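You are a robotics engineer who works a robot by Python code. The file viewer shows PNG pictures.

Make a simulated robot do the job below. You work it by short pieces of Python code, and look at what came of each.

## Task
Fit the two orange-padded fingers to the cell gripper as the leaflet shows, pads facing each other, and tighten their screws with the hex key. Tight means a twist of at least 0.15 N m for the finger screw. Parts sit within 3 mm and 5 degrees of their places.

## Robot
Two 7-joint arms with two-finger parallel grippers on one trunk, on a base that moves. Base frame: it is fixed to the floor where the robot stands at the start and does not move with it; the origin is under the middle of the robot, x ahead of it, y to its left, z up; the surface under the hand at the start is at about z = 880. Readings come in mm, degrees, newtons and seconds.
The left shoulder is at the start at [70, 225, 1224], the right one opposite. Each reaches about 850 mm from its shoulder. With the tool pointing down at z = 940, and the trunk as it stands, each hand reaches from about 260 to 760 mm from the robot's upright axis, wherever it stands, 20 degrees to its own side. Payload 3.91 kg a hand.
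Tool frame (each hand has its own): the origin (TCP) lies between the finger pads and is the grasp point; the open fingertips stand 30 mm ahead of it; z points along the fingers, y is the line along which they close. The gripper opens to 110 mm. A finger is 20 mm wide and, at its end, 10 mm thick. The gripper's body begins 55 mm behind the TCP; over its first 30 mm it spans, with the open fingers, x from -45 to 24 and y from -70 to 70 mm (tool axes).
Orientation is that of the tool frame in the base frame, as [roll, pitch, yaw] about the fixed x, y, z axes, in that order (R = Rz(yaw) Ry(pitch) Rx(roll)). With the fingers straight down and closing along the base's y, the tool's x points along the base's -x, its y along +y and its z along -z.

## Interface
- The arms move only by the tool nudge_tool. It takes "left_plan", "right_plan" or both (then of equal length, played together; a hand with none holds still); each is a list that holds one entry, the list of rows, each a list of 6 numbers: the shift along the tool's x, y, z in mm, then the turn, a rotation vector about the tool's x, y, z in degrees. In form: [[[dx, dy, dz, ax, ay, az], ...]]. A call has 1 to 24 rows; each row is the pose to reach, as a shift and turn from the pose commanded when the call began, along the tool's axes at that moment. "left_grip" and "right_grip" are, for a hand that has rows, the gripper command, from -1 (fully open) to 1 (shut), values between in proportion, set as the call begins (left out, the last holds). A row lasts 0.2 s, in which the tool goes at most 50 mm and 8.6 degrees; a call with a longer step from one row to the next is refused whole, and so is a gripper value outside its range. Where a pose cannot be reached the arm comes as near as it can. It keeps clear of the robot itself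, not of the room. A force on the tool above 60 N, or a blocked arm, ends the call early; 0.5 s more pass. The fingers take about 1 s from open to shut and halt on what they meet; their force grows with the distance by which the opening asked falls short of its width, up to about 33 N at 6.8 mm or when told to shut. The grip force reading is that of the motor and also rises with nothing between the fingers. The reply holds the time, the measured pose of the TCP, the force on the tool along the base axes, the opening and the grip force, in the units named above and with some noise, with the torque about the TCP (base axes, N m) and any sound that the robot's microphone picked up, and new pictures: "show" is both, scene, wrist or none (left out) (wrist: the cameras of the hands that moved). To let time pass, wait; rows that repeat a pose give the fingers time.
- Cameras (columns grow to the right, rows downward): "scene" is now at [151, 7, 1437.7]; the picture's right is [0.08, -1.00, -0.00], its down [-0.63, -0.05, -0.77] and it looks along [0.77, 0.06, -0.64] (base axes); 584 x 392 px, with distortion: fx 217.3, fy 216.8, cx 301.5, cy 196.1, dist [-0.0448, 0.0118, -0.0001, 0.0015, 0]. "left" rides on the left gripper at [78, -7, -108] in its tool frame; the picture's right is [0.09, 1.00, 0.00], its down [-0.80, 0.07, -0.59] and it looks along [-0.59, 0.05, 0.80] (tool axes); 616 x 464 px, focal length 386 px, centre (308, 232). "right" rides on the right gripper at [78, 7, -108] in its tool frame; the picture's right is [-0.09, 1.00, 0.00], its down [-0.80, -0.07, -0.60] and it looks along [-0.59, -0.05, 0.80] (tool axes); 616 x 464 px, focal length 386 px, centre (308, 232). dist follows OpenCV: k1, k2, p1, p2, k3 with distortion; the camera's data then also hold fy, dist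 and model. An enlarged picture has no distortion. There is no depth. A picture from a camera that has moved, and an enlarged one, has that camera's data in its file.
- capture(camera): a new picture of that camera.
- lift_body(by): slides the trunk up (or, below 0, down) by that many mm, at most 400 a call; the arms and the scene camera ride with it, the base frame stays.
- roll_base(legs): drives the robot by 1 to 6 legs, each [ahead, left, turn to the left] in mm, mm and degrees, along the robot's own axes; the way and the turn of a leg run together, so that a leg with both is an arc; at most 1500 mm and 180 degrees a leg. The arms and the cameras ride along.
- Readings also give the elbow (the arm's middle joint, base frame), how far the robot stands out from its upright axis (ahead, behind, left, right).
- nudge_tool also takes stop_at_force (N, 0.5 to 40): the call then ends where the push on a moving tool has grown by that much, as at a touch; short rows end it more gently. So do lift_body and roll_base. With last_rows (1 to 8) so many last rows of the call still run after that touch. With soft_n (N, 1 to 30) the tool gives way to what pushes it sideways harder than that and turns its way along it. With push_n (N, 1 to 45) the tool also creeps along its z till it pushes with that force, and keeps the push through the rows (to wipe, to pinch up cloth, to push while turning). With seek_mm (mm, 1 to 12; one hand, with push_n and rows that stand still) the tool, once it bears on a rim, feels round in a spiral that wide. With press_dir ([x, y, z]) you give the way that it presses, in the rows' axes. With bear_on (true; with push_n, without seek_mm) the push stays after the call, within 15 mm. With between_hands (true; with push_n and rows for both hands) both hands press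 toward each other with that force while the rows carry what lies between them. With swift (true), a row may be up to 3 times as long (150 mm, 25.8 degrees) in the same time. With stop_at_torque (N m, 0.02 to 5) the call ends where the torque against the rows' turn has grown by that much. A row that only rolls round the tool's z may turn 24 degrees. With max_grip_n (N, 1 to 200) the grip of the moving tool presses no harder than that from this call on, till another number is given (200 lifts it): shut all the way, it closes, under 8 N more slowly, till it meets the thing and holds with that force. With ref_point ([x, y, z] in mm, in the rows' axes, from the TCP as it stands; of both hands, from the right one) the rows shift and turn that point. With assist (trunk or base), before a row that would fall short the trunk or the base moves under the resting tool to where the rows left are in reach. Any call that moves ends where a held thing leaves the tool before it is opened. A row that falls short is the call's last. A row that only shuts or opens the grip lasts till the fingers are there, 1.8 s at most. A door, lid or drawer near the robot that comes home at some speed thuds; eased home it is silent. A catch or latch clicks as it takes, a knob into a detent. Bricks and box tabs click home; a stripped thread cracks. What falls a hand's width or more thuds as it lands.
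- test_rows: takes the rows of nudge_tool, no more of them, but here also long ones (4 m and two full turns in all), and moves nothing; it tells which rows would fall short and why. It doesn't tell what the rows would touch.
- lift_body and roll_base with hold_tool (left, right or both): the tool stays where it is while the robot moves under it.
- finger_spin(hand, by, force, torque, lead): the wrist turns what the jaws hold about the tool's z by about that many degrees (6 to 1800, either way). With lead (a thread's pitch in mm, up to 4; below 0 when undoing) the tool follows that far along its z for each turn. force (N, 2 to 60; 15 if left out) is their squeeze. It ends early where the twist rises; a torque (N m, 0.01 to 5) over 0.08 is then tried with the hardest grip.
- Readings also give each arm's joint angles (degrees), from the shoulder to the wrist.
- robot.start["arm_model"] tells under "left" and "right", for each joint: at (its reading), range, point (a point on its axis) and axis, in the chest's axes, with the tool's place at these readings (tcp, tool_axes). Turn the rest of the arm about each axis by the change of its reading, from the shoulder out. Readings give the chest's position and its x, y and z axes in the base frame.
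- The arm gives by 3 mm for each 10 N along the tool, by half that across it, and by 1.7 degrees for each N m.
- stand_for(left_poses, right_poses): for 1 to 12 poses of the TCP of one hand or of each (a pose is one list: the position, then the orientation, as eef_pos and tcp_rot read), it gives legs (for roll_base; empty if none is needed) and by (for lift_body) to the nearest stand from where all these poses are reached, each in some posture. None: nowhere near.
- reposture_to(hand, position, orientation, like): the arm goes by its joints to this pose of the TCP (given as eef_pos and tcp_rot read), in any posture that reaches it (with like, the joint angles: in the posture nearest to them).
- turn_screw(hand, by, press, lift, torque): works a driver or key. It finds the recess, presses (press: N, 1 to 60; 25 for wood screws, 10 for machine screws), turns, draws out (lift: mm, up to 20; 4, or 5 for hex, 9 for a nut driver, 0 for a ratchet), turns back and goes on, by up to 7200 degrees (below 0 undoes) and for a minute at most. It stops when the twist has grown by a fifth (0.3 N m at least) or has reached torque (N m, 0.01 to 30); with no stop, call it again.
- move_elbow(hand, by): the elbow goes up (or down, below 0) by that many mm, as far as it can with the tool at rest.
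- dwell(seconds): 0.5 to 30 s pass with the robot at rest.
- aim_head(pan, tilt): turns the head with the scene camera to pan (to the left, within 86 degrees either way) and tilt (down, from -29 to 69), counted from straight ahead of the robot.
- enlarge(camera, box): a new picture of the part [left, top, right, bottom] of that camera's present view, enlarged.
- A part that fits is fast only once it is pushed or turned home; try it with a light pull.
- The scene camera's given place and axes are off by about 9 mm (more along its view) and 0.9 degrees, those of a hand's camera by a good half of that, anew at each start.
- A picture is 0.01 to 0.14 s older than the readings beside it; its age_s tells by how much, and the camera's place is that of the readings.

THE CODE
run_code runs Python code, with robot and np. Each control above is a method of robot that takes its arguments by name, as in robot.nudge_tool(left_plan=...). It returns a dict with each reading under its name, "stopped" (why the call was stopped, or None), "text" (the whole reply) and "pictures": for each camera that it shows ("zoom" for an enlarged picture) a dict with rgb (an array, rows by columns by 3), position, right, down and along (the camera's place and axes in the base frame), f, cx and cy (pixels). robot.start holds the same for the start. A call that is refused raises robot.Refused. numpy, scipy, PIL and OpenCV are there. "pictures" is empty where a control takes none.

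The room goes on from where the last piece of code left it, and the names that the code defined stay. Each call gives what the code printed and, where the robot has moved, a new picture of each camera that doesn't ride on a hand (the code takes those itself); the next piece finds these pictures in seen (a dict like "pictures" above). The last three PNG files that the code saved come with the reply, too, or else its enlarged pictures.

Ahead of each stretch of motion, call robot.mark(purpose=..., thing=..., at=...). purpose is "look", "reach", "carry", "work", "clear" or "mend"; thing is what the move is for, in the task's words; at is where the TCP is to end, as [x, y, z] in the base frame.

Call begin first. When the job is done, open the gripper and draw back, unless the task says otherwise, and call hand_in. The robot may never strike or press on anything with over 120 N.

Request:
begin()

```text
The code runs in /workdir/runs/start0.
time: 0.0
left_eef_pos: [501.0, 147.4, 1150.8]
left_tcp_rot: [180.0, -0.2, -180.0]
left_force: [-0.7, 0.2, 0.7]
left_moment: [-0.02, 0.01, 0.02]
left_width: 110.0
left_grasp_force: 0.1
left_joint angles: [134.9, 26.2, -118.8, 91.4, -83.7, 39.0, 147.1]
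left_elbow: [272.2, 341.1, 1412.2]
right_eef_pos: [476.3, -287.2, 1207.2]
right_tcp_rot: [179.9, 0.0, -180.0]
right_force: [-0.9, 1.1, -0.2]
right_moment: [0.01, 0.01, 0.03]
right_width: 110.0
right_grasp_force: 0.1
right_joint angles: [-23.7, 146.2, 36.6, 93.5, -83.9, 49.2, 126.6]
right_elbow: [186.1, -382.7, 1452.3]
trunk travel left (down, up): [-719.0, 221.0]
robot x, y, heading: [1.5, -1.9, 0.2]
stands out: [553.0, 265.0, 419.0, 463.0]
chest position: [3.7, -1.0, 1222.6]
chest axes: [[1.0, 0.0, -0.0041], [0.0, 1.0, 0.0005], [0.0041, -0.0005, 1.0]]
head pan, tilt: [4.6, 39.2]
at 0 s; pictures: scene
```

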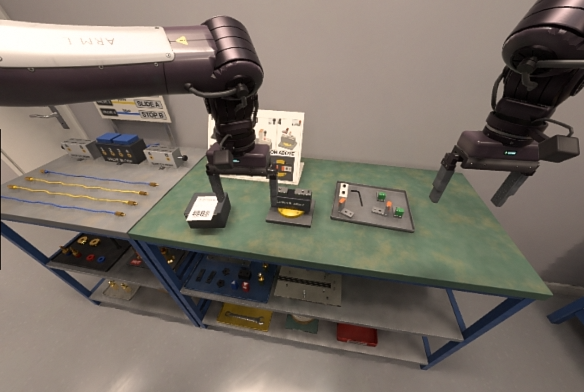

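```python
from PIL import Image
def sv(p,n): Image.fromarray(np.asarray(p['rgb']).astype(np.uint8)).save(n)
print(robot.start.keys())
r=robot.enlarge(camera='scene',box=[200,100,320,190]); print(r['text']); sv(r['pictures']['zoom'],'a.png')
r=robot.enlarge(camera='scene',box=[250,170,330,235]); sv(r['pictures']['zoom'],'b.png'); zg=r['pictures']['zoom']
r=robot.enlarge(camera='scene',box=[325,170,425,240]); sv(r['pictures']['zoom'],'c.png'); zt=r['pictures']['zoom']
print({k:v for k,v in zt.items() if k!='rgb'}, zt['rgb'].shape)
```

```text
dict_keys(['stopped', 'text', 'time', 'left_eef_pos', 'left_tcp_rot', 'left_force', 'left_moment', 'left_width', 'left_grasp_force', 'left_joint angles', 'left_elbow', 'right_eef_pos', 'right_tcp_rot', 'right_force', 'right_moment', 'right_width', 'right_grasp_force', 'right_joint angles', 'right_elbow', 'trunk travel left (down, up)', 'robot x, y, heading', 'stands out', 'chest position', 'chest axes', 'head pan, tilt', 'pictures', 'arm_model'])
4.25 times; it has an f, cx and cy of its own
{'position': array([ 151. ,    7. , 1437.7]), 'right': array([ 8.080e-02, -9.967e-01, -8.000e-04]), 'down': array([-0.6335, -0.0507, -0.7721]), 'along': array([ 0.7695,  0.0629, -0.6355]), 'f': 1196.8, 'cx': -117.3, 'cy': 145.6, 'age_s': 0.027} (391, 584, 3)
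at 0 s; pictures: a.png, b.png, c.png
```

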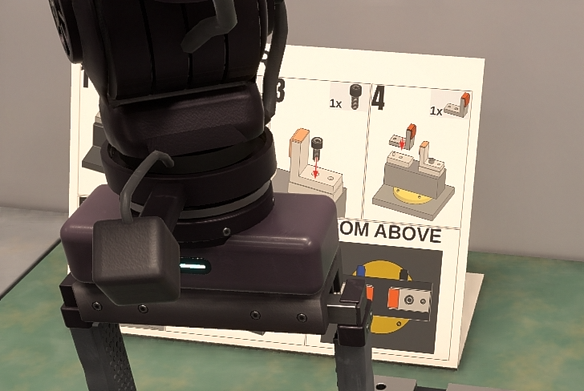

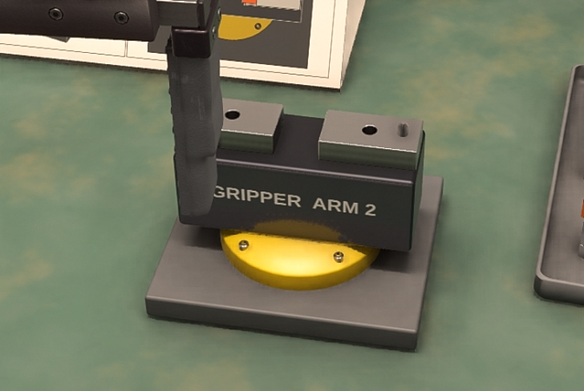

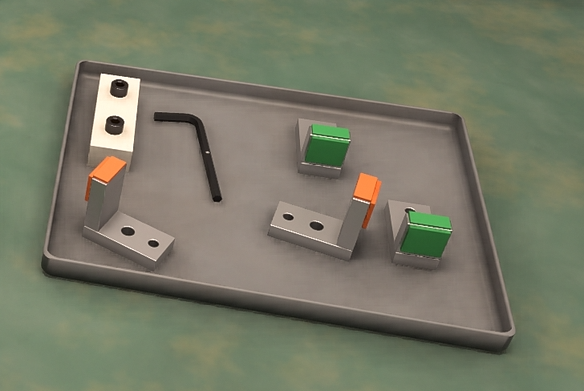

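```python
L0=robot.capture(camera='left')['pictures']['left']; sv(L0,'a.png')
R0=robot.capture(camera='right')['pictures']['right']; sv(R0,'b.png')
for p in (L0,R0): print({k:v for k,v in p.items() if k!='rgb'})
print(robot.start['arm_model'])
r=robot.enlarge(camera='scene',box=[175,180,240,235]); sv(r['pictures']['zoom'],'c.png')
```

```text
{'position': array([ 422.6,  141.8, 1259.9]), 'right': array([-0.0884,  0.9961,  0.0017]), 'down': array([0.8027, 0.0702, 0.5923]), 'along': array([ 0.5899,  0.0538, -0.8056]), 'f': 385.7, 'cx': 308.0, 'cy': 232.0, 'age_s': 0.036}
{'position': array([ 398.9, -281. , 1315.8]), 'right': array([0.0899, 0.9959, 0.0016]), 'down': array([ 0.801 , -0.0732,  0.5942]), 'along': array([ 0.592 , -0.0522, -0.8043]), 'f': 385.7, 'cx': 308.0, 'cy': 232.0, 'age_s': 0.034}
{'left': {'at': [134.9, 26.17, -118.76, 91.37, -83.75, 39.03, 147.08], 'range': [[-66.0, 170.0], [-23.0, 147.0], [-147.0, 147.0], [2.0, 144.0], [-84.0, 84.0], [-115.0, 115.0], [-172.0, 172.0]], 'point': [[65.0, 155.6, 0.4], [65.0, 225.6, 0.4], [122.0, 265.3, 57.6], [267.2, 342.3, 189.8], [450.8, 123.6, 179.6], [490.8, 149.2, 121.7], [491.2, 149.2, 66.7]], 'axis': [[0.0, -1.0, 0.0005], [-0.7088, 0.0004, 0.7054], [-0.6331, -0.4413, -0.6359], [0.4716, 0.4315, -0.769], [-0.6476, -0.4224, -0.6342], [-0.5436, 0.8394, -0.004], [-0.007, 0.0003, 1.0]], 'slides': [False, False, False, False, False, False, False], 'tcp': [492.1, 149.2, -68.3], 'tool_axes': [[-1.0, -0.0002, -0.007], [-0.0002, 1.0, -0.0003], [0.007, -0.0003, -1.0]]}, 'right': {'at': [-23.68, 146.18, 36.56, 93.5, -83.86, 49.19, 126.62], 'range': [[-66.0, 170.0], [-23.0, 147.0], [-147.0, 147.0], [2.0, 144.0], [-84.0, 84.0], [-115.0, 115.0], [-172.0, 172.0]], 'point': [[65.0, -154.4, 0.5], [65.0, -224.4, 0.6], [94.8, -274.5, 69.2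], [181.6, -381.4, 229.0], [430.7, -241.4, 226.4], [464.9, -287.0, 177.7], [465.4, -287.0, 122.7]], 'axis': [[0.0, -1.0, 0.0005], [-0.9174, 0.0002, 0.3979], [0.3306, -0.5562, 0.7625], [-0.3685, 0.6677, 0.6468], [0.3831, -0.5249, 0.7601], [0.8028, 0.5963, 0.0073], [0.0088, 0.0003, -1.0]], 'slides': [False, False, False, False, False, False, False], 'tcp': [466.6, -286.9, -12.3], 'tool_axes': [[-1.0, 0.0002, -0.0088], [0.0002, 1.0, 0.0003], [0.0088, 0.0003, -1.0]]}}
at 0 s; pictures: a.png, b.png, c.png
```

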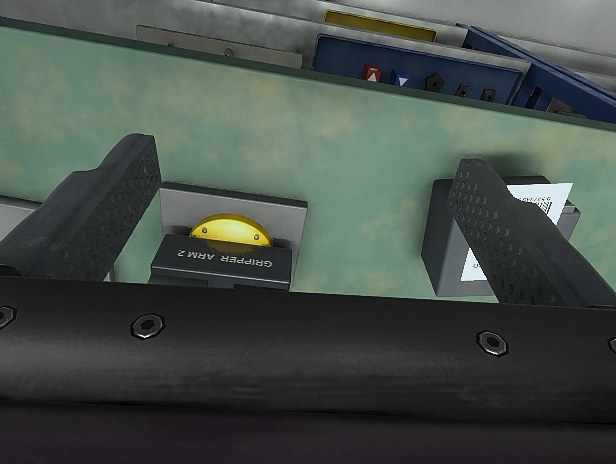

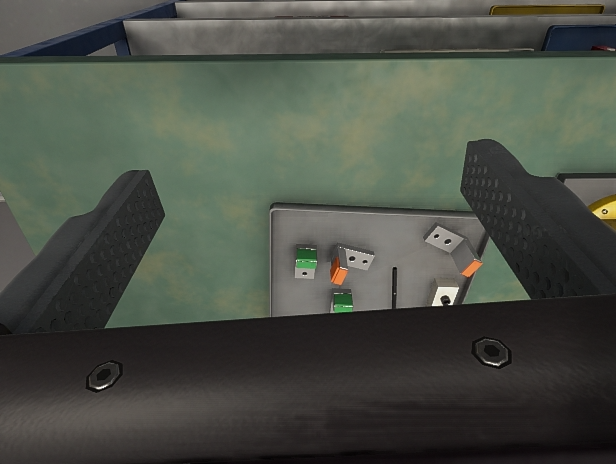

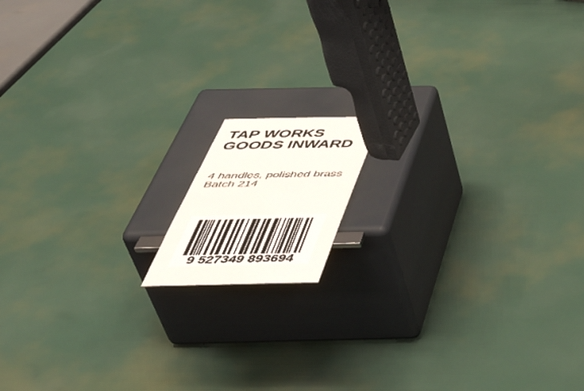

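```python
from scipy.spatial.transform import Rotation as Rot, Slerp
import cv2
np.set_printoptions(precision=2,suppress=True,linewidth=150)
def ray(p,u,v):
    if 'dist' in p and p['dist'] is not None:
        K=np.array([[p['f'],0,p['cx']],[0,p.get('fy',p['f']),p['cy']],[0,0,1]])
        x,y=cv2.undistortPoints(np.array([[[u,v]]],float),K,np.array(p['dist'],float))[0,0]
    else: x,y=(u-p['cx'])/p['f'],(v-p['cy'])/p['f']
    d=np.array(p['along'])+x*np.array(p['right'])+y*np.array(p['down'])
    return np.array(p['position'],float),d/np.linalg.norm(d)
def onz(p,u,v,z):
    o,d=ray(p,u,v); return o+d*(z-o[2])/d[2]
def proj(p,X):
    d=np.array(X,float)-p['position']; a=d@p['along']; x,y=d@p['right']/a,d@p['down']/a
    if 'dist' in p and p['dist'] is not None:
        k1,k2,p1,p2,k3=p['dist']; r2=x*x+y*y; s=1+k1*r2+k2*r2*r2
        x,y=x*s+2*p1*x*y+p2*(r2+2*x*x),y*s+p1*(r2+2*y*y)+2*p2*x*y
    return np.array([p['cx']+p['f']*x,p['cy']+p.get('fy',p['f'])*y])
def tri(*obs):
    A=np.zeros((3,3));b=np.zeros(3);rs=[]
    for p,u,v in obs:
        o,d=ray(p,u,v);M=np.eye(3)-np.outer(d,d);A+=M;b+=M@o;rs.append((o,M))
    X=np.linalg.solve(A,b); return X,np.array([np.linalg.norm(M@(X-o)) for o,M in rs])
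S0=robot.start['pictures']['scene']
print({k:v for k,v in S0.items() if k!='rgb'})
print('edge',onz(S0,130,233,880),onz(S0,551,294,880),onz(S0,470,177,880))
print('tray',[onz(zt,u,v,890) for u,v in [(78,62),(462,113),(514,340),(42,262)]])
print('base',[onz(zg,u,v,880) for u,v in [(147,317),(416,351)]])
print('holes',[onz(zg,u,v,960) for u,v in [(232,115),(369,130)]])
r=robot.enlarge(camera='right',box=[270,190,500,330]); zr0=r['pictures']['zoom']; sv(zr0,'a.png')
r=robot.enlarge(camera='left',box=[140,170,320,300]); zl0=r['pictures']['zoom']; sv(zl0,'b.png')
r=robot.enlarge(camera='scene',box=[255,108,310,150]); sv(r['pictures']['zoom'],'c.png')
```

```text
{'position': array([ 151. ,    7. , 1437.7]), 'right': array([ 0.08, -1.  , -0.  ]), 'down': array([-0.63, -0.05, -0.77]), 'along': array([ 0.77,  0.06, -0.64]), 'f': 217.3, 'cx': 301.5, 'cy': 196.1, 'fy': 216.8, 'dist': array([-0.04,  0.01, -0.  ,  0.  ,  0.  ]), 'model': 'radial', 'age_s': 0.027}
edge [580.36 632.87 880.  ] [ 468.17 -633.97  880.  ] [1027.31 -702.81  880.  ]
tray [array([929.61, -83.58, 890.  ]), array([ 886.66, -365.49,  890.  ]), array([ 661.21, -331.89,  890.  ]), array([704.82, -50.56, 890.  ])]
base [array([668.96, 175.77, 880.  ]), array([655.03,  17.02, 880.  ])]
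holes [array([762.95, 135.13, 960.  ]), array([755.  ,  51.83, 960.  ])]
at 0 s; pictures: a.png, b.png, c.png
```

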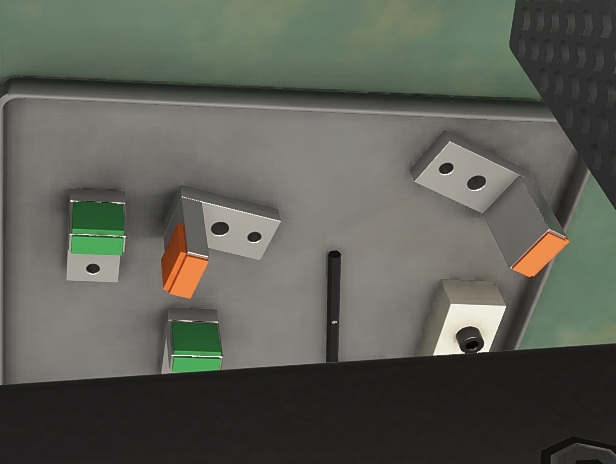

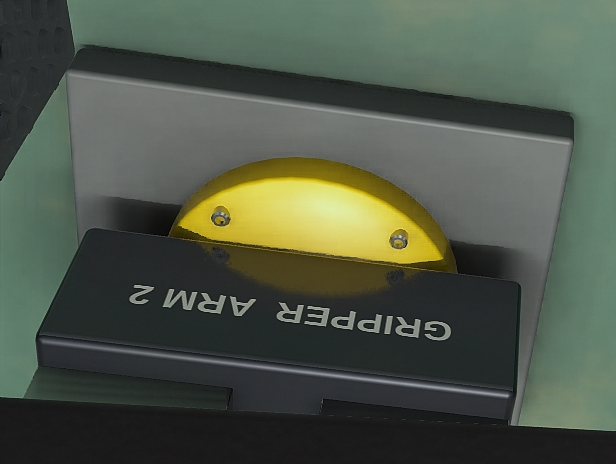

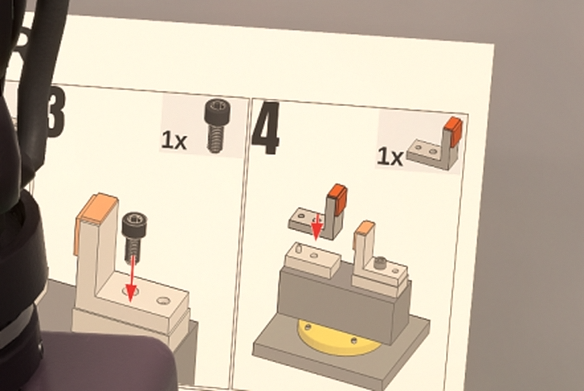

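```python
ST={'r':robot.start}
def upd(r): ST['r']=r; return r
def pose(h):
    r=ST['r']; return np.array(r[h+'_eef_pos'],float),Rot.from_euler('xyz',r[h+'_tcp_rot'],degrees=True)
def down(yaw): return Rot.from_euler('z',yaw,degrees=True)*Rot.from_matrix(np.diag([-1.,1,-1]))
def row(p0,R0,p,R): return list(map(float,np.r_[R0.inv().apply(np.array(p,float)-p0),(R0.inv()*R).as_rotvec(degrees=True)]))
def path_rows(h,wps,v=40,w=7.5,n=None,blend=25,start=None):
    p0,R0=start if start is not None else pose(h)
    P=[p0]+[np.array(p,float) for p,_ in wps]; Rs=[R0]+[R for _,R in wps]
    c=[max(np.linalg.norm(P[i+1]-P[i])/v,np.degrees((Rs[i].inv()*Rs[i+1]).magnitude())/w,1e-3) for i in range(len(wps))]
    s=np.r_[0,np.cumsum(c)]; T=s[-1]
    if n is None: n=int(min(24,max(2,np.ceil(T+(2 if T>1 else 1)))))
    vel=np.minimum(1,np.minimum((np.arange(n)+1)/3,(n-np.arange(n))/3)); t=np.cumsum(vel)/vel.sum()*T
    sl=Slerp(s,Rot.concatenate(Rs)); P=np.array(P)
    f=lambda x:np.array([np.interp(x,s,P[:,k]) for k in range(3)])
    out=[]
    for x in t:
        x=min(x,T); b=min(blend/v,x,T-x)
        p=np.mean([f(x+d) for d in np.linspace(-b,b,7)],0)
        out.append(row(p0,R0,p,sl(x)))
    return out
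def brief(r,hs=('left','right')):
    print('t',r.get('time'),'stopped',r['stopped'])
    for h in hs: print(' ',h,r[h+'_eef_pos'],r[h+'_tcp_rot'],'F',r[h+'_force'],'M',r[h+'_moment'],'w',r[h+'_width'],r[h+'_grasp_force'],'q',r[h+'_joint angles'])
    for k in r:
        if k not in robot.start: print('  ',k,r[k])
def go(h,wps,grip=None,v=40,w=7.5,n=None,blend=25,**kw):
    a={h+'_plan':[path_rows(h,wps,v,w,n,blend)]}
    if grip is not None: a[h+'_grip']=grip
    r=upd(robot.nudge_tool(**a,**kw)); brief(r,(h,)); return r
def G(wd): return float(1-2*wd/110)
robot.mark(purpose='look',thing='leaflet',at=[420,350,1120])
go('left',[([420,350,1120],down(0))])
r=upd(robot.aim_head(pan=0,tilt=52)); brief(r)
S1=r['pictures']['scene']; print({k:v for k,v in S1.items() if k!='rgb'}); print(r['stands out'])
def zoom_at(X,half,cam='scene',ref=None,name=None):
    if ref is None: ref=robot.capture(camera=cam)['pictures'][cam]
    H,W=ref['rgb'].shape[:2]; u,v=proj(ref,X); hv=half*H/W
    box=[int(round(max(0,u-half))),int(round(max(0,v-hv))),int(round(min(W,u+half))),int(round(min(H,v+hv)))]
    z=robot.enlarge(camera=cam,box=box)['pictures']['zoom']
    if name: sv(z,name)
    return z
zoom_at([1030,250,1000],75,name='a.png');
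```

```text
t 2.2 stopped None
  left [424.0, 342.3, 1120.6] [-180.0, 0.2, 180.0] F [0.4, -0.6, 0.4] M [-0.01, 0.02, -0.03] w 110.0 0.2 q [158.1, 55.0, -145.9, 110.3, -84.6, 32.4, 128.8]
   left hand out of reach, approached as far as the arm can row 8 (row 8: joint 3, 5 at its end (1 is at the shoulder); short by 10.0 mm and 0.0 degrees)
   left joints allow a turn about the tool's z of [300.0, -40.0]
t 3.4 stopped None
  left [424.7, 343.5, 1120.2] [-180.0, 0.3, 180.0] F [0.1, -0.1, 0.1] M [0.03, 0.03, -0.03] w 110.0 0.1 q [158.3, 55.2, -145.9, 110.4, -84.6, 32.2, 128.9]
  right [476.7, -286.3, 1207.3] [179.9, 0.0, -180.0] F [-0.7, 0.3, -0.2] M [-0.02, 0.03, -0.02] w 110.0 0.1 q [-23.8, 146.4, 36.5, 93.2, -83.9, 49.4, 126.4]
{'position': array([ 138.1,    0.5, 1417.7]), 'right': array([-0., -1.,  0.]), 'down': array([-0.79,  0.  , -0.61]), 'along': array([ 0.61, -0.  , -0.79]), 'f': 217.3, 'cx': 301.5, 'cy': 196.1, 'fy': 216.8, 'dist': array([-0.04,  0.01, -0.  ,  0.  ,  0.  ]), 'model': 'radial', 'age_s': 0.023}
[528.0, 265.0, 547.0, 461.0]
at 3 s; pictures: scene, a.png
```

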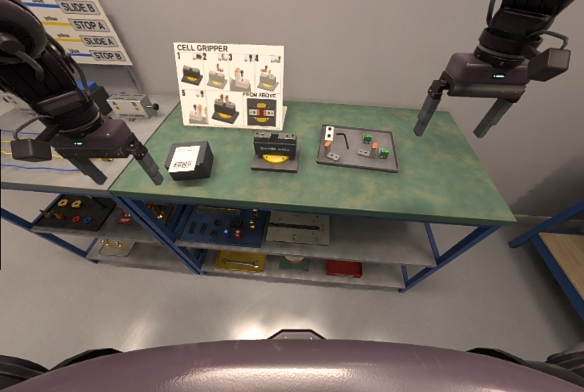

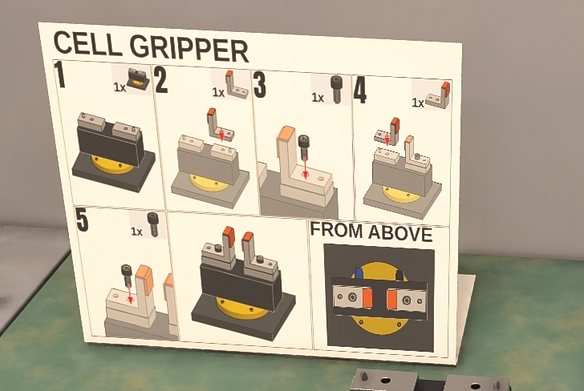

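```python
sv(robot.enlarge(camera='scene',box=[195,48,262,95])['pictures']['zoom'],'a.png')
sv(robot.enlarge(camera='scene',box=[180,88,245,130])['pictures']['zoom'],'b.png')
sv(robot.enlarge(camera='scene',box=[232,88,292,130])['pictures']['zoom'],'c.png')
zg1=robot.enlarge(camera='scene',box=[240,125,312,175])['pictures']['zoom']
zt1=robot.enlarge(camera='scene',box=[312,118,402,178])['pictures']['zoom']
```

```text
at 3 s; pictures: a.png, b.png, c.png
```

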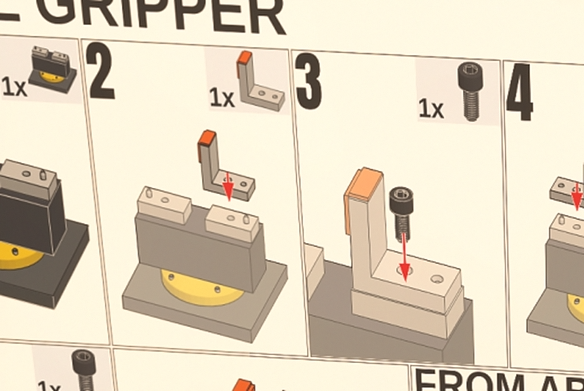

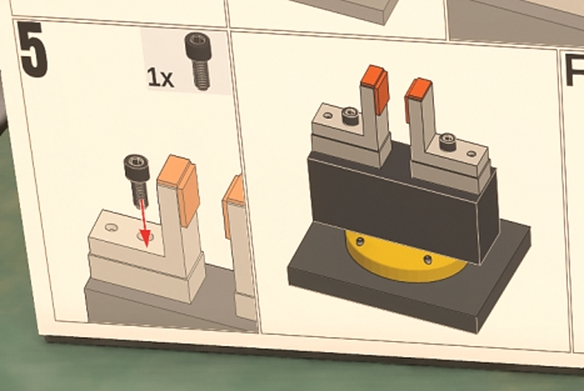

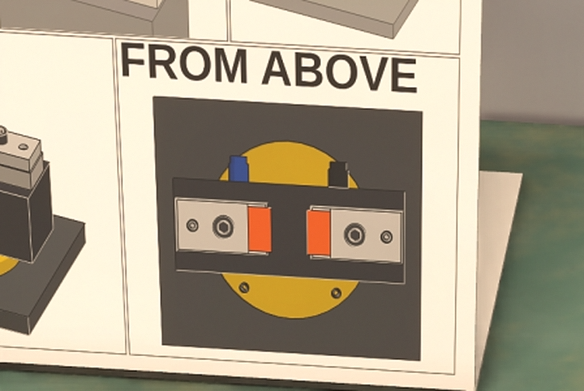

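```python
sv(zg1,'a.png'); sv(zt1,'b.png')
zk1=robot.enlarge(camera='scene',box=[316,120,364,152])['pictures']['zoom']; sv(zk1,'c.png')
print('A big',tri((zt,128,231),(zr0,476,183)),'A small',tri((zt,153.5,243),(zr0,446,168)))
print('B big',tri((zt,317,225.5),(zr0,220,229)),'B small',tri((zt,288,216.5),(zr0,254,237)))
print('screw',tri((zt,115,121),(zr0,472,345)))
print('key tip',tri((zt,218,200),(zr0,335,254)))
```

```text
A big (array([ 756.64, -110.77,  875.39]), array([1.82, 1.82])) A small (array([ 746.46, -127.3 ,  874.34]), array([1.22, 1.22]))
B big (array([ 791.49, -247.7 ,  858.14]), array([1.85, 1.85])) B small (array([ 797.73, -228.33,  859.81]), array([2.01, 2.01]))
screw (array([ 859.15, -106.58,  893.74]), array([4.74, 4.74]))
key tip (array([ 813.91, -181.32,  859.42]), array([3.35, 3.35]))
at 3 s; pictures: a.png, b.png, c.png
```

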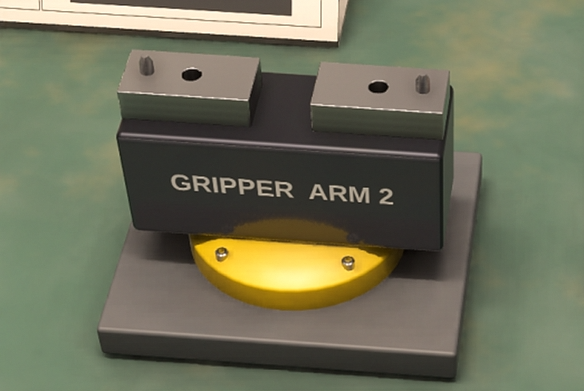

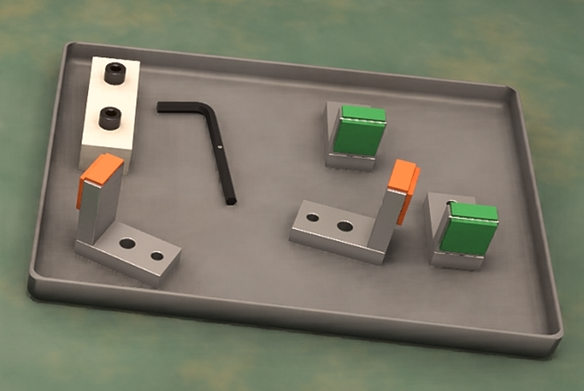

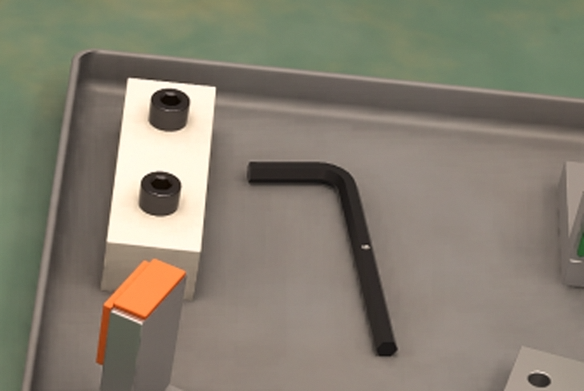

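```python
from scipy.optimize import least_squares
AM=robot.start['arm_model']
def rotm(a,t):
    K=np.array([[0,-a[2],a[1]],[a[2],0,-a[0]],[-a[1],a[0],0]]); return np.eye(3)+np.sin(t)*K+(1-np.cos(t))*K@K
_AM={h:{k:np.array(v,float) for k,v in AM[h].items()} for h in AM}
def fk(h,q,full=False):
    m=_AM[h]; R=np.eye(3); t=np.zeros(3); pts=[];axs=[]
    for i in range(7):
        a=m['axis'][i]/np.linalg.norm(m['axis'][i]); p=m['point'][i]
        pts.append(R@p+t); axs.append(R@a)
        Ri=rotm(a,np.radians(q[i]-m['at'][i])); t=R@(p-Ri@p)+t; R=R@Ri
    P=R@m['tcp']+t; Rt=R@m['tool_axes'].T
    return (P,Rt,np.array(pts),np.array(axs)) if full else (P,Rt)
def chest(r=None):
    r=r or ST['r']; return np.array(r['chest position'],float),np.array(r['chest axes'],float).T
for h in ('left','right'):
    c,C=chest(); P,Rt=fk(h,ST['r'][h+'_joint angles']); print(c+C@P,ST['r'][h+'_eef_pos'],c)
def ik(h,p,R,q0,c,wm=0.0,it=60):
    m=_AM[h]; lo,hi=m['range'].T; q=np.clip(np.array(q0,float),lo,hi); pt=np.array(p,float)-c; Rm=R.as_matrix()
    for k in range(it):
        P,Rt,pts,axs=fk(h,q,True)
        e=np.r_[(pt-P)/200,Rot.from_matrix(Rm@Rt.T).as_rotvec()]
        J=np.vstack([np.cross(axs,P-pts).T/200,axs.T])
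        x=(q-(lo+hi)/2)/((hi-lo)/2); W=np.diag(1/(1+30*x**16))
        Jp=W@J.T@np.linalg.inv(J@W@J.T+1e-4*np.eye(6))
        dq=Jp@e+(np.eye(7)-Jp@J)@(-wm*x**5)*(k<it-8)
        dq*=min(1,0.3/(np.abs(dq).max()+1e-9)); q=np.clip(q+np.degrees(dq),lo,hi)
    P,Rt,pts,axs=fk(h,q,True)
    return q,np.linalg.norm(pt-P)+np.degrees(Rot.from_matrix(Rm@Rt.T).magnitude()),np.minimum(q-lo,hi-q).min(),pts[3]+c
for dz in (0,100,200):
  c=np.array([190,0,1222+dz]); print('dz',dz)
  for h,p,y in [('right',[750,-90,930],-30),('right',[760,-260,930],170),('right',[760,-260,930],-10),('right',[860,-110,940],0),('right',[760,60,1020],-5),('right',[760,135,1020],-5),('left',[760,60,1060],-5),('left',[760,135,1060],-5),('left',[750,-90,930],-30),('left',[860,-110,940],0)]:
    q,e,mg,el=ik(h,p,down(y),ST['r'][h+'_joint angles'],c,0.3); print(h,p,y,q.round(),round(e,1),round(mg),el.round())
```

```text
[ 420.06  343.2  1122.63] [424.7, 343.5, 1120.2] [   4.4    0.3 1223.5]
[ 471.61 -286.38 1210.02] [476.7, -286.3, 1207.3] [   4.4    0.3 1223.5]
dz 0
right [750, -90, 930] -30 [-66. 147.  64.  80. -70.  16. 172.] 171.3 0 [ 497. -373. 1322.]
right [760, -260, 930] 170 [-66. 147.  44.  77. -59.  26. -33.] 32.4 0 [ 497. -376. 1316.]
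right [760, -260, 930] -10 [-66. 147.  44.  77. -59.  26. 147.] 32.3 0 [ 497. -376. 1316.]
right [860, -110, 940] 0 [-66. 147.  47.  57. -59.  35. 145.] 263.1 0 [ 497. -375. 1317.]
right [760, 60, 1020] -5 [-66. 147.  72.  74. -76.  23. 167.] 288.2 0 [ 497. -372. 1324.]
right [760, 135, 1020] -5 [-66. 147.  74.  73. -76.  22. 172.] 364.1 0 [ 496. -372. 1325.]
left [760, 60, 1060] -5 [ 119.    5. -124.   67.  -73.   39.  144.] 0.0 11 [ 522.  235. 1361.]
left [760, 135, 1060] -5 [ 121.   16. -126.   74.  -73.   36.  139.] 0.0 11 [ 511.  291. 1365.]
left [750, -90, 930] -30 [  98.  -22. -127.   38.  -69.   36.  124.] 0.0 1 [ 525.   97. 1250.]
left [860, -110, 940] 0 [  90.  -21. -147.   16.  -11.   70.  172.] 90.8 0 [ 531.  107. 1209.]
dz 100
right [750, -90, 930] -30 [-66. 147.  57.  81. -60.  11. 172.] 248.8 0 [ 497. -374. 1420.]
right [760, -260, 930] 170 [-66. 147.  32.  76. -40.  25. -25.] 121.8 0 [ 497. -379. 1413.]
right [760, -260, 930] -10 [-66. 147.  32.  76. -40.  25. 155.] 121.7 0 [ 497. -379. 1413.]
right [860, -110, 940] 0 [-66. 147.  40.  60. -44.  31. 153.] 313.1 0 [ 497. -377. 1415.]
right [760, 60, 1020] -5 [-66. 147.  63.  77. -63.  19. 172.] 315.1 0 [ 497. -373. 1421.]
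right [760, 135, 1020] -5 [-66. 147.  69.  77. -67.  16. 172.] 391.6 0 [ 497. -372. 1423.]
left [760, 60, 1060] -5 [ 105.    7. -118.   66.  -72.   24.  144.] 0.0 12 [ 547.  247. 1392.]
left [760, 135, 1060] -5 [ 107.   19. -120.   73.  -71.   22.  139.] 0.0 13 [ 535.  305. 1397.]
left [750, -90, 930] -30 [  87.  -23. -144.   33.  -52.   41.  135.] 40.9 0 [ 526.   98. 1295.]
left [860, -110, 940] 0 [  82.  -19. -147.   17.   -5.   60.  172.] 109.4 0 [ 530.  116. 1269.]
dz 200
right [750, -90, 930] -30 [-66. 147.  52.  80. -51.   5. 172.] 346.3 0 [ 497. -375. 1518.]
right [760, -260, 930] 170 [-66. 147.  25.  72. -26.  22. -18.] 242.2 0 [ 496. -381. 1511.]
right [760, -260, 930] -10 [-66. 147.  25.  72. -26.  22. 162.] 242.1 0 [ 496. -381. 1511.]
right [860, -110, 940] 0 [-66. 147.  34.  61. -32.  26. 159.] 393.1 0 [ 497. -378. 1513.]
right [760, 60, 1020] -5 [-66. 147.  57.  79. -54.  13. 172.] 372.6 0 [ 497. -374. 1520.]
right [760, 135, 1020] -5 [-66. 147.  63.  79. -59.   9. 172.] 445.3 0 [ 497. -373. 1522.]
left [760, 60, 1060] -5 [  89.    7. -113.   57.  -70.   12.  138.] 0.0 14 [ 555.  242. 1413.]
left [760, 135, 1060] -5 [  91.   18. -113.   65.  -70.   10.  134.] 0.0 14 [ 546.  302. 1418.]
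left [750, -90, 930] -30 [  64.  -23. -147.    5.  -43.   50.  138.] 70.6 0 [ 493.   98. 1290.]
left [860, -110, 940] 0 [  68.  -23. -147.    2.  -11.   57.  170.] 128.8 0 [ 502.   98. 1307.]
at 3 s; pictures: none, as the robot has not moved
```

```python
import time
rng=np.random.default_rng(0)
def iks(h,p,R,c,N=14):
    lo,hi=_AM[h]['range'].T; out=[]
    for i in range(N):
        q,e,mg,el=ik(h,p,R,lo+(hi-lo)*(0.1+0.8*rng.random(7)),c,0.3,50)
        if e<0.5 and not any(np.abs(q-o[0]).max()<25 for o in out): out.append((q,mg,el))
    return sorted(out,key=lambda o:-o[1])
t0=time.time()
for dz in (0,100):
  c=np.array([190,0,1222+dz]); print('dz',dz)
  for h,p,y in [('right',[750,-90,930],-30),('right',[750,-90,930],150),('right',[760,-260,930],170),('right',[760,-260,930],-10),('right',[860,-110,940],90),('right',[760,60,1020],-5),('right',[760,135,1020],175),('right',[760,135,1020],-5),('left',[760,60,1060],-5)]:
    print(h,p,y)
    for q,mg,el in iks(h,p,down(y),c)[:3]: print('     ',q.round(),round(mg),el.round())
print(time.time()-t0)
```

```text
dz 0
right [750, -90, 930] -30
      [ 115.    6. -141.   78.  -47.   33. -166.] 6 [ 533. -243. 1335.]
right [750, -90, 930] 150
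      [ 103.   14. -119.   72.  -69.   20.   -1.] 15 [ 545. -277. 1280.]
right [760, -260, 930] 170
      [ 104.   34. -121.   74.  -71.   17.  -41.] 13 [ 508. -378. 1274.]
      [112. -21. 137.  78.  56.  28.  43.] 2 [ 524. -131. 1317.]
right [760, -260, 930] -10
      [ 103.   34. -119.   73.  -72.   17.  139.] 12 [ 508. -379. 1271.]
right [860, -110, 940] 90
right [760, 60, 1020] -5
      [ 109.  -17. -124.   43.  -76.   41.  155.] 6 [ 525. -123. 1306.]
right [760, 135, 1020] 175
right [760, 135, 1020] -5
left [760, 60, 1060] -5
      [ 119.    5. -124.   67.  -73.   39.  144.] 11 [ 522.  235. 1361.]
dz 100
right [750, -90, 930] -30
      [  27.   -6.  -17.   74.   13. -102.   36.] 13 [ 408. -187. 1067.]
      [ 76.  14. -91.  57. -79.  -9. 162.] 5 [ 542. -277. 1252.]
      [ 101.    4. -142.   69.  -43.   27. -168.] 4 [ 553. -231. 1364.]
right [750, -90, 930] 150
      [  87.   12. -113.   62.  -68.    8.   -8.] 16 [ 551. -269. 1299.]
      [  27.   -8.   -8.   74.  -17. -102. -122.] 13 [ 407. -178. 1067.]
right [760, -260, 930] 170
      [  86.   33. -111.   64.  -68.    7.  -46.] 16 [ 517. -370. 1300.]
      [  32.    6.  -14.   68.   58. -105.  142.] 10 [ 431. -253. 1080.]
      [ 97. -20. 133.  69.  53.  20.  46.] 3 [ 542. -138. 1345.]
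right [760, -260, 930] -10
      [  85.   33. -109.   64.  -69.    6.  132.] 15 [ 516. -372. 1294.]
      [  26.    3.    1.   76.   10. -102.   -2.] 13 [ 406. -239. 1063.]
      [  97.  -20.  133.   69.   53.   20. -133.] 3 [ 542. -137. 1344.]
right [860, -110, 940] 90
      [ 60.  -5.  -8.  23. -32. -82. -50.] 18 [ 524. -194. 1193.]
      [ 54.  -8.  -6.  32.  -5. -87. -75.] 15 [ 508. -180. 1167.]
right [760, 60, 1020] -5
      [  94.  -17. -118.   37.  -75.   26.  151.] 6 [ 537. -122. 1335.]
      [  43.  -20.  -28.   59.   22. -107.   17.] 3 [ 460. -115. 1132.]
right [760, 135, 1020] 175
right [760, 135, 1020] -5
left [760, 60, 1060] -5
      [ 105.    7. -118.   66.  -72.   24.  144.] 12 [ 547.  247. 1392.]
4.935352802276611
at 3 s; pictures: none, as the robot has not moved
```

```python
qR0=[35,0,-10,65,0,-95,-60]; qL0=[35,0,-10,65,0,-95,0]
tasks=[('right',[750,-90,940],60),('right',[750,-90,1060],60),('right',[770,-270,940],72),('right',[880,-110,940],85),('right',[880,-110,1040],85),('right',[760,52,1010],85),('right',[760,135,1010],85),('right',[760,135,1090],85),('right',[810,-180,910],15),('left',[760,52,1070],-5),('left',[760,135,1120],-5)]
for bx in (150,190):
 for by in (60,120,170):
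  for dz in (130,200):
    c=np.array([bx+4,by,1222+dz]); o=[]
    for h,p,y in tasks:
        q,e,mg,el=ik(h,p,down(y),qR0 if h=='right' else qL0,c,0.3); o.append(round(mg) if e<0.5 else -round(e))
    print(bx,by,dz,o)
c=np.array([194,120,1400])
for h,p,y in tasks:
    q,e,mg,el=ik(h,p,down(y),qR0 if h=='right' else qL0,c,0.3); print(h,p,y,q.round(),round(e,1),round(mg),el.round())
```

```text
150 60 130 [18, 2, 23, -63, -19, 8, 2, -15, 23, 6, -10]
150 60 200 [22, 11, 34, -108, -47, 12, -4, 2, -33, 9, 6]
150 120 130 [18, 1, 26, -61, -16, 12, 6, 5, 27, -3, 0]
150 120 200 [24, 11, 27, -107, -44, 16, 10, 6, -39, 3, 9]
150 170 130 [18, 1, 31, -64, -19, 10, 10, 3, 21, -52, 3]
150 170 200 [27, 11, 12, -110, -48, 17, 15, 10, -55, -71, 3]
190 60 130 [15, -10, 17, -1, 19, 9, 2, 2, 22, 2, -32]
190 60 200 [20, 7, 30, -57, 20, 10, 5, 2, 24, 9, 2]
190 120 130 [14, -12, 19, 13, 20, 7, 8, 0, 26, 3, -21]
190 120 200 [23, 7, 33, -54, 22, 15, 10, 8, 27, 2, 4]
190 170 130 [14, -11, 22, -2, 20, 6, 8, -9, 28, -49, -9]
190 170 200 [25, 7, 36, -58, 21, 16, 12, 7, 25, -20, 6]
right [750, -90, 940] 60 [ 22.  -1.  -1.  71.  -3. -93. -56.] 0.0 22 [ 390. -101. 1130.]
right [750, -90, 1060] 60 [  25.   -1.   -2.   85.    1. -111.  -59.] 0.0 4 [ 407. -101. 1139.]
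right [770, -270, 940] 72 [ 33.  13.  17.  52. -31. -87. -62.] 0.0 28 [ 432. -179. 1166.]
right [880, -110, 940] 85 [ 62.  -1.   3.   7.   8. -72. -93.] 35.8 5 [ 533. -103. 1277.]
right [880, -110, 1040] 85 [ 61.   4.  -0.  24. -31. -85. -57.] 0.0 22 [ 532. -126. 1276.]
right [760, 52, 1010] 85 [  29.   -8.  -18.   71.   10. -101.  -75.] 0.0 14 [ 420.  -56. 1152.]
right [760, 135, 1010] 85 [ 34. -15. -20.  61.  -3. -98. -57.] 0.0 8 [ 436.  -20. 1172.]
right [760, 135, 1090] 85 [  38.  -15.  -25.   68.   15. -109.  -70.] 0.0 6 [ 451.  -20. 1185.]
right [810, -180, 910] 15 [ 39.   3.   7.  41.  10. -80. -33.] 0.0 26 [ 464. -124. 1182.]
left [760, 52, 1070] -5 [  41.  -21.  -26.   57.   12. -103.   16.] 0.0 2 [ 454.  232. 1202.]
left [760, 135, 1120] -5 [  38.  -13.  -20.   74.    6. -114.   14.] 0.0 1 [ 451.  270. 1182.]
at 3 s; pictures: none, as the robot has not moved
```

```python
qR0=[90,10,-113,60,-68,10,57]; qL0=[100,5,-118,66,-72,24,140]
for bx in (190,210):
 for by in (60,90,120):
  for dz in (20,70,120):
    c=np.array([bx+4,by,1222+dz]); o=[]
    for h,p,y in tasks:
        q,e,mg,el=ik(h,p,down(y),qR0 if h=='right' else qL0,c,0.3); o.append(round(mg) if e<0.5 else -round(e))
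    print(bx,by,dz,o)
c=np.array([204,90,1222+90])
for h,p,y in tasks:
    q,e,mg,el=ik(h,p,down(y),qR0 if h=='right' else qL0,c,0.3); print(h,p,y,q.round(),round(e,1),round(mg),el.round())
print('edge',[onz(S1,u,v,z) for z in (880,870) for u,v in [(113,192),(515,221)]])
print('shelf',[onz(S1,300,287,z) for z in (100,200)],'base front',[onz(S1,300,329,z) for z in (100,200,300)])
```

```text
190 60 20 [15, 12, 12, -66, -39, 14, 4, 2, 13, 11, 11]
190 60 70 [16, 13, 15, -56, -50, 15, 4, 4, 15, 11, 11]
190 60 120 [17, 14, 16, -107, -66, 15, 2, 4, 16, 11, 12]
190 90 20 [14, 11, 12, -49, -38, 14, 11, 9, 13, 10, 11]
190 90 70 [16, 13, 14, -52, -28, 15, 11, 11, 15, 10, 11]
190 90 120 [17, 14, 16, -88, -49, 15, 10, 11, 16, 11, 12]
190 120 20 [14, 11, 12, -33, -46, 14, 14, 13, 13, 4, 10]
190 120 70 [15, 12, 14, -51, -31, 15, 14, 13, 15, 6, 11]
190 120 120 [17, 13, 16, -75, -33, 15, 14, 14, 16, 6, 11]
210 60 20 [15, 12, 12, 6, 0, 15, 8, 6, 14, 10, 11]
210 60 70 [16, 13, 15, 0, 5, 15, 8, 8, 15, 11, 11]
210 60 120 [17, 14, 17, -33, 6, 16, 7, 9, 17, 11, 12]
210 90 20 [14, 12, 12, 8, 1, 15, 14, 13, 14, 10, 11]
210 90 70 [16, 13, 14, 2, 7, 15, 14, 14, 15, 10, 11]
210 90 120 [17, 14, 17, -42, 8, 16, 14, 14, 17, 11, 11]
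210 120 20 [14, 11, 12, 8, 1, 15, 15, 14, 14, 9, 11]
210 120 70 [16, 12, 14, 3, 6, 15, 15, 15, 15, 10, 11]
210 120 120 [17, 14, 17, -27, 8, 16, 15, 15, 17, 10, 11]
right [750, -90, 940] 60 [  91.   28. -114.   75.  -68.    7.   78.] 0.0 16 [ 543. -259. 1309.]
right [750, -90, 1060] 60 [ 111.   28. -122.   83.  -71.   21.   84.] 0.0 13 [ 527. -260. 1401.]
right [770, -270, 940] 72 [  89.   42. -113.   62.  -69.   10.   40.] 0.0 15 [ 504. -321. 1302.]
right [880, -110, 940] 85 [  80.   -6. -147.    8.  -58.   56.   42.] 33.9 0 [ 559.  -94. 1246.]
right [880, -110, 1040] 85 [  95.   -2. -147.   23.  -64.   56.   40.] 15.3 0 [ 569. -114. 1326.]
right [760, 52, 1010] 85 [ 101.    6. -118.   67.  -69.   20.   67.] 0.0 15 [ 566. -146. 1360.]
right [760, 135, 1010] 85 [  98.  -10. -119.   52.  -70.   26.   69.] 0.0 13 [ 560.  -65. 1347.]
right [760, 135, 1090] 85 [ 110.  -10. -122.   56.  -70.   37.   72.] 0.0 13 [ 547.  -66. 1405.]
right [810, -180, 910] 15 [  83.   25. -111.   46.  -68.   11.  100.] 0.0 16 [ 547. -242. 1273.]
left [760, 52, 1070] -5 [ 106.   -8. -118.   56.  -73.   30.  149.] 0.0 11 [ 555.  256. 1385.]
left [760, 135, 1120] -5 [ 115.    6. -120.   71.  -73.   33.  148.] 0.0 11 [ 544.  330. 1433.]
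edge [array([573.44, 619.02, 880.  ]), array([ 461.17, -631.47,  880.  ]), array([581.53, 630.53, 870.  ]), array([ 467.18, -643.23,  870.  ])]
shelf [array([489.29,   8.48, 100.  ]), array([462.64,   7.87, 200.  ])] base front [array([274.59,   8.29, 100.  ]), array([264.23,   7.7 , 200.  ]), array([253.87,   7.11, 300.  ])]
at 3 s; pictures: none, as the robot has not moved
```

```python
z=robot.enlarge(camera='scene',box=[180,220,430,345])['pictures']['zoom']; sv(z,'a.png')
print('feet',onz(S1,402,291,0),onz(S1,200,274,0))
def ikb(h,p,R,q0,c=None,C=None,wm=0.3,it=60):
    if c is None: c,C=chest()
    Cr=Rot.from_matrix(C); q,e,mg,el=ik(h,Cr.inv().apply(np.array(p,float)-c)-[4.5,0,-2.5],Cr.inv()*R,q0,np.zeros(3),wm,it)
    return q,e,mg,Cr.apply(el)+c
for bx,by,hd in [(200,80,0),(200,80,5),(195,70,8),(200,60,5),(190,80,5),(190,60,10)]:
    c=np.array([bx+4,by,1223]); C=Rot.from_euler('z',hd,degrees=True).as_matrix(); o=[]
    for h,p,y in tasks:
        q,e,mg,el=ikb(h,p,down(y),qR0 if h=='right' else qL0,c,C); o.append((round(mg) if e<0.5 else -round(e),round(q[3])))
    print(bx,by,hd,o)
qa=np.array(ST['r']['right_joint angles']); qb=np.array([111,28,-122,83,-71,21,84.])
for s in np.linspace(0,1,9):
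    P,Rt,pts,_=fk('right',qa+(qb-qa)*s,True); print(P.round(),Rt[:,2],pts[3].round())
```

```text
feet [ 486.98 -626.64    0.  ] [593.35 663.7    0.  ]
200 80 0 [(14, 83), (11, 85), (11, 72), (2, 21), (-34, 33), (14, 71), (12, 56), (9, 55), (13, 61), (10, 60), (11, 70)]
200 80 5 [(13, 89), (10, 90), (10, 77), (10, 34), (3, 41), (14, 78), (14, 65), (13, 63), (13, 68), (6, 51), (11, 63)]
195 70 8 [(13, 90), (9, 92), (10, 79), (10, 39), (6, 40), (14, 79), (14, 66), (13, 64), (13, 70), (1, 46), (11, 57)]
200 60 5 [(14, 88), (11, 90), (10, 79), (10, 33), (3, 40), (14, 75), (14, 61), (13, 59), (13, 68), (10, 55), (11, 65)]
190 80 5 [(13, 86), (10, 88), (10, 74), (10, 24), (-1, 24), (14, 75), (14, 61), (12, 60), (13, 64), (3, 46), (11, 59)]
190 60 10 [(13, 91), (9, 92), (9, 81), (10, 40), (6, 41), (14, 79), (14, 65), (12, 64), (13, 71), (-15, 49), (10, 52)]
[ 467. -287.  -12.] [ 0.01  0.   -1.  ] [ 182. -380.  229.]
[ 441. -422.   -5.] [ 0.15  0.11 -0.98] [ 108. -445.  201.]
[ 408. -497.  -61.] [ 0.24  0.27 -0.93] [  61. -493.  136.]
[ 405. -495. -149.] [ 0.26  0.45 -0.85] [  57. -519.   58.]
[ 434. -426. -225.] [ 0.19  0.6  -0.77] [  95. -523.   -9.]
[ 470. -322. -266.] [ 0.05  0.67 -0.74] [ 163. -505.  -44.]
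[ 493. -226. -280.] [-0.09  0.59 -0.8 ] [ 239. -467.  -35.]
[ 511. -175. -278.] [-0.13  0.35 -0.93] [ 298. -414.   14.]
[ 547. -183. -251.] [-0.   -0.01 -1.  ] [ 323. -350.   90.]
at 3 s; pictures: a.png
```

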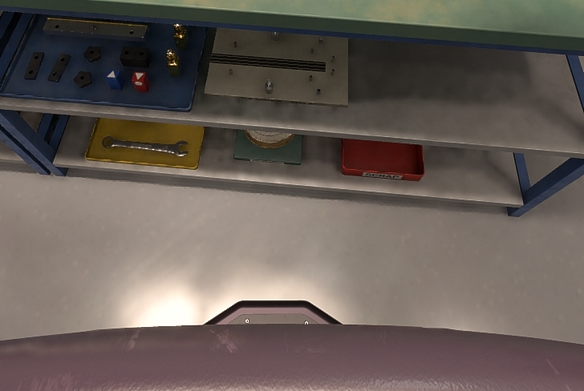

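```python
robot.mark(purpose='reach',thing='first orange-padded finger',at=[700,-185,1267])
r=upd(robot.roll_base(legs=[[202,51,5]])); brief(r); print(r['robot x, y, heading'])
S2=r['pictures']['scene']
zg2=zoom_at([760,95,950],42,ref=S2); zt2=zoom_at([800,-200,900],58,ref=S2)
r=upd(robot.lift_body(by=60)); brief(r); print(r['robot x, y, heading'],r['chest position'])
S3=robot.capture(camera='scene')['pictures']['scene']
zg3=zoom_at([760,95,950],42,ref=S3,name='a.png'); zt3=zoom_at([800,-200,900],55,ref=S3,name='b.png')
for p in (zg3,zt3): print({k:v for k,v in p.items() if k!='rgb'})
```

```text
t 5.8 stopped None
  left [600.3, 438.3, 1119.5] [-179.9, 0.2, -175.1] F [-0.6, -0.3, 0.0] M [-0.01, 0.01, -0.01] w 110.0 0.1 q [158.1, 55.1, -145.9, 110.3, -84.5, 32.2, 128.8]
  right [704.7, -186.4, 1207.3] [-180.0, -0.2, -175.1] F [-0.7, 0.7, -0.1] M [-0.03, 0.0, -0.01] w 110.0 0.1 q [-23.9, 146.5, 36.5, 93.1, -83.9, 49.4, 126.4]
[205.1, 59.5, 4.9]
t 7.0 stopped None
  left [599.9, 437.5, 1177.8] [-179.9, 0.2, -175.1] F [0.2, 0.1, -0.5] M [-0.05, 0.0, -0.04] w 110.0 0.0 q [158.0, 55.1, -146.1, 110.4, -84.3, 32.1, 129.0]
  right [704.7, -184.6, 1265.9] [179.9, -0.2, -175.1] F [0.0, 0.1, 0.2] M [-0.03, 0.03, -0.01] w 110.0 0.1 q [-24.0, 146.4, 36.5, 93.3, -83.6, 49.3, 126.7]
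[205.2, 59.5, 4.9] [208.5, 60.4, 1284.4]
{'position': array([ 342.9,   72. , 1478. ]), 'right': array([ 0.08, -1.  ,  0.  ]), 'down': array([-0.79, -0.07, -0.61]), 'along': array([ 0.61,  0.05, -0.79]), 'f': 1506.9, 'cx': 267.8, 'cy': 210.4, 'age_s': 0.037}
{'position': array([ 342.9,   72. , 1478. ]), 'right': array([ 0.08, -1.  ,  0.  ]), 'down': array([-0.79, -0.07, -0.61]), 'along': array([ 0.61,  0.05, -0.79]), 'f': 1126.5, 'cx': -194.1, 'cy': 174.9, 'age_s': 0.037}
at 7 s; pictures: scene, a.png, b.png
```

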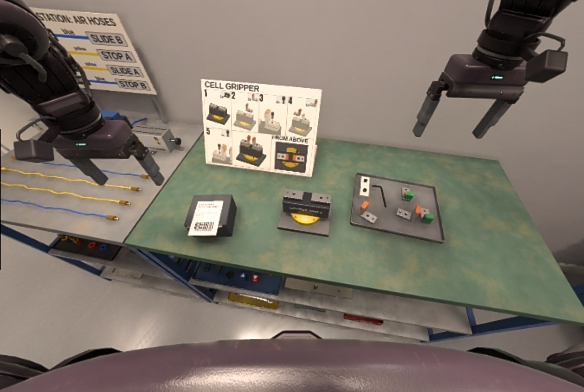

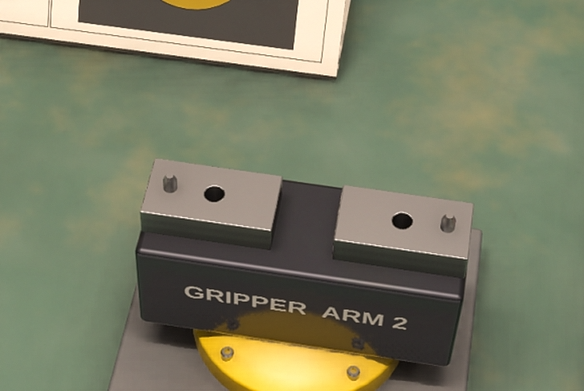

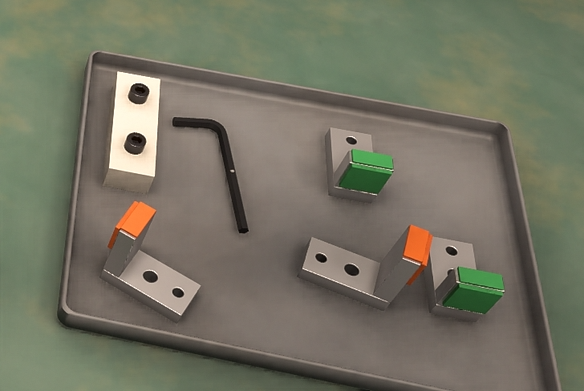

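```python
def shot(cam,box=None,name=None,X=None,half=None):
    r=robot.capture(camera=cam); p=r['pictures'][cam]
    if X is not None: p=zoom_at(X,half,cam,p)
    elif box is not None: p=robot.enlarge(camera=cam,box=box)['pictures']['zoom']
    p=dict(p); p['cam']=cam; p['st']=ST['r']
    if name: sv(p,name)
    return p
print(robot.capture(camera='right')['text'])
R3=shot('right',name='a.png')
zr3=shot('right',X=[800,-190,895],half=150,name='b.png')
zr3g=shot('right',X=[760,95,950],half=70,name='c.png')
print('A big',tri((zt1,127.5,243.5),(zt3,150,276.5)),'A small',tri((zt1,157,256),(zt3,178,292.5)))
print('B big',tri((zt1,345,226),(zt3,352,269.5)),'B small',tri((zt1,312.5,217.5),(zt3,321,257.5)))
print('screws',tri((zt1,109.5,113),(zt3,134.5,140)),tri((zt1,115,68),(zt3,139,90)))
print('holes',tri((zg1,191,74),(zg3,214,193.5)),tri((zg1,378,86.5),(zg3,401.5,220)))
```

```text
taken
A big (array([ 738.43, -110.11,  887.36]), array([0.98, 0.98])) A small (array([ 727.99, -125.88,  887.45]), array([0.83, 0.83]))
B big (array([ 755.6 , -237.  ,  885.31]), array([0.77, 0.77])) B small (array([ 763.47, -219.7 ,  884.87]), array([0.82, 0.82]))
screws (array([ 833.25, -105.46,  905.62]), array([1.18, 1.18])) (array([ 878.14, -112.53,  905.78]), array([1.06, 1.06]))
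holes (array([733.06, 126.76, 982.73]), array([0.62, 0.62])) (array([727.72,  47.69, 980.18]), array([0.75, 0.75]))
at 7 s; pictures: a.png, b.png, c.png
```

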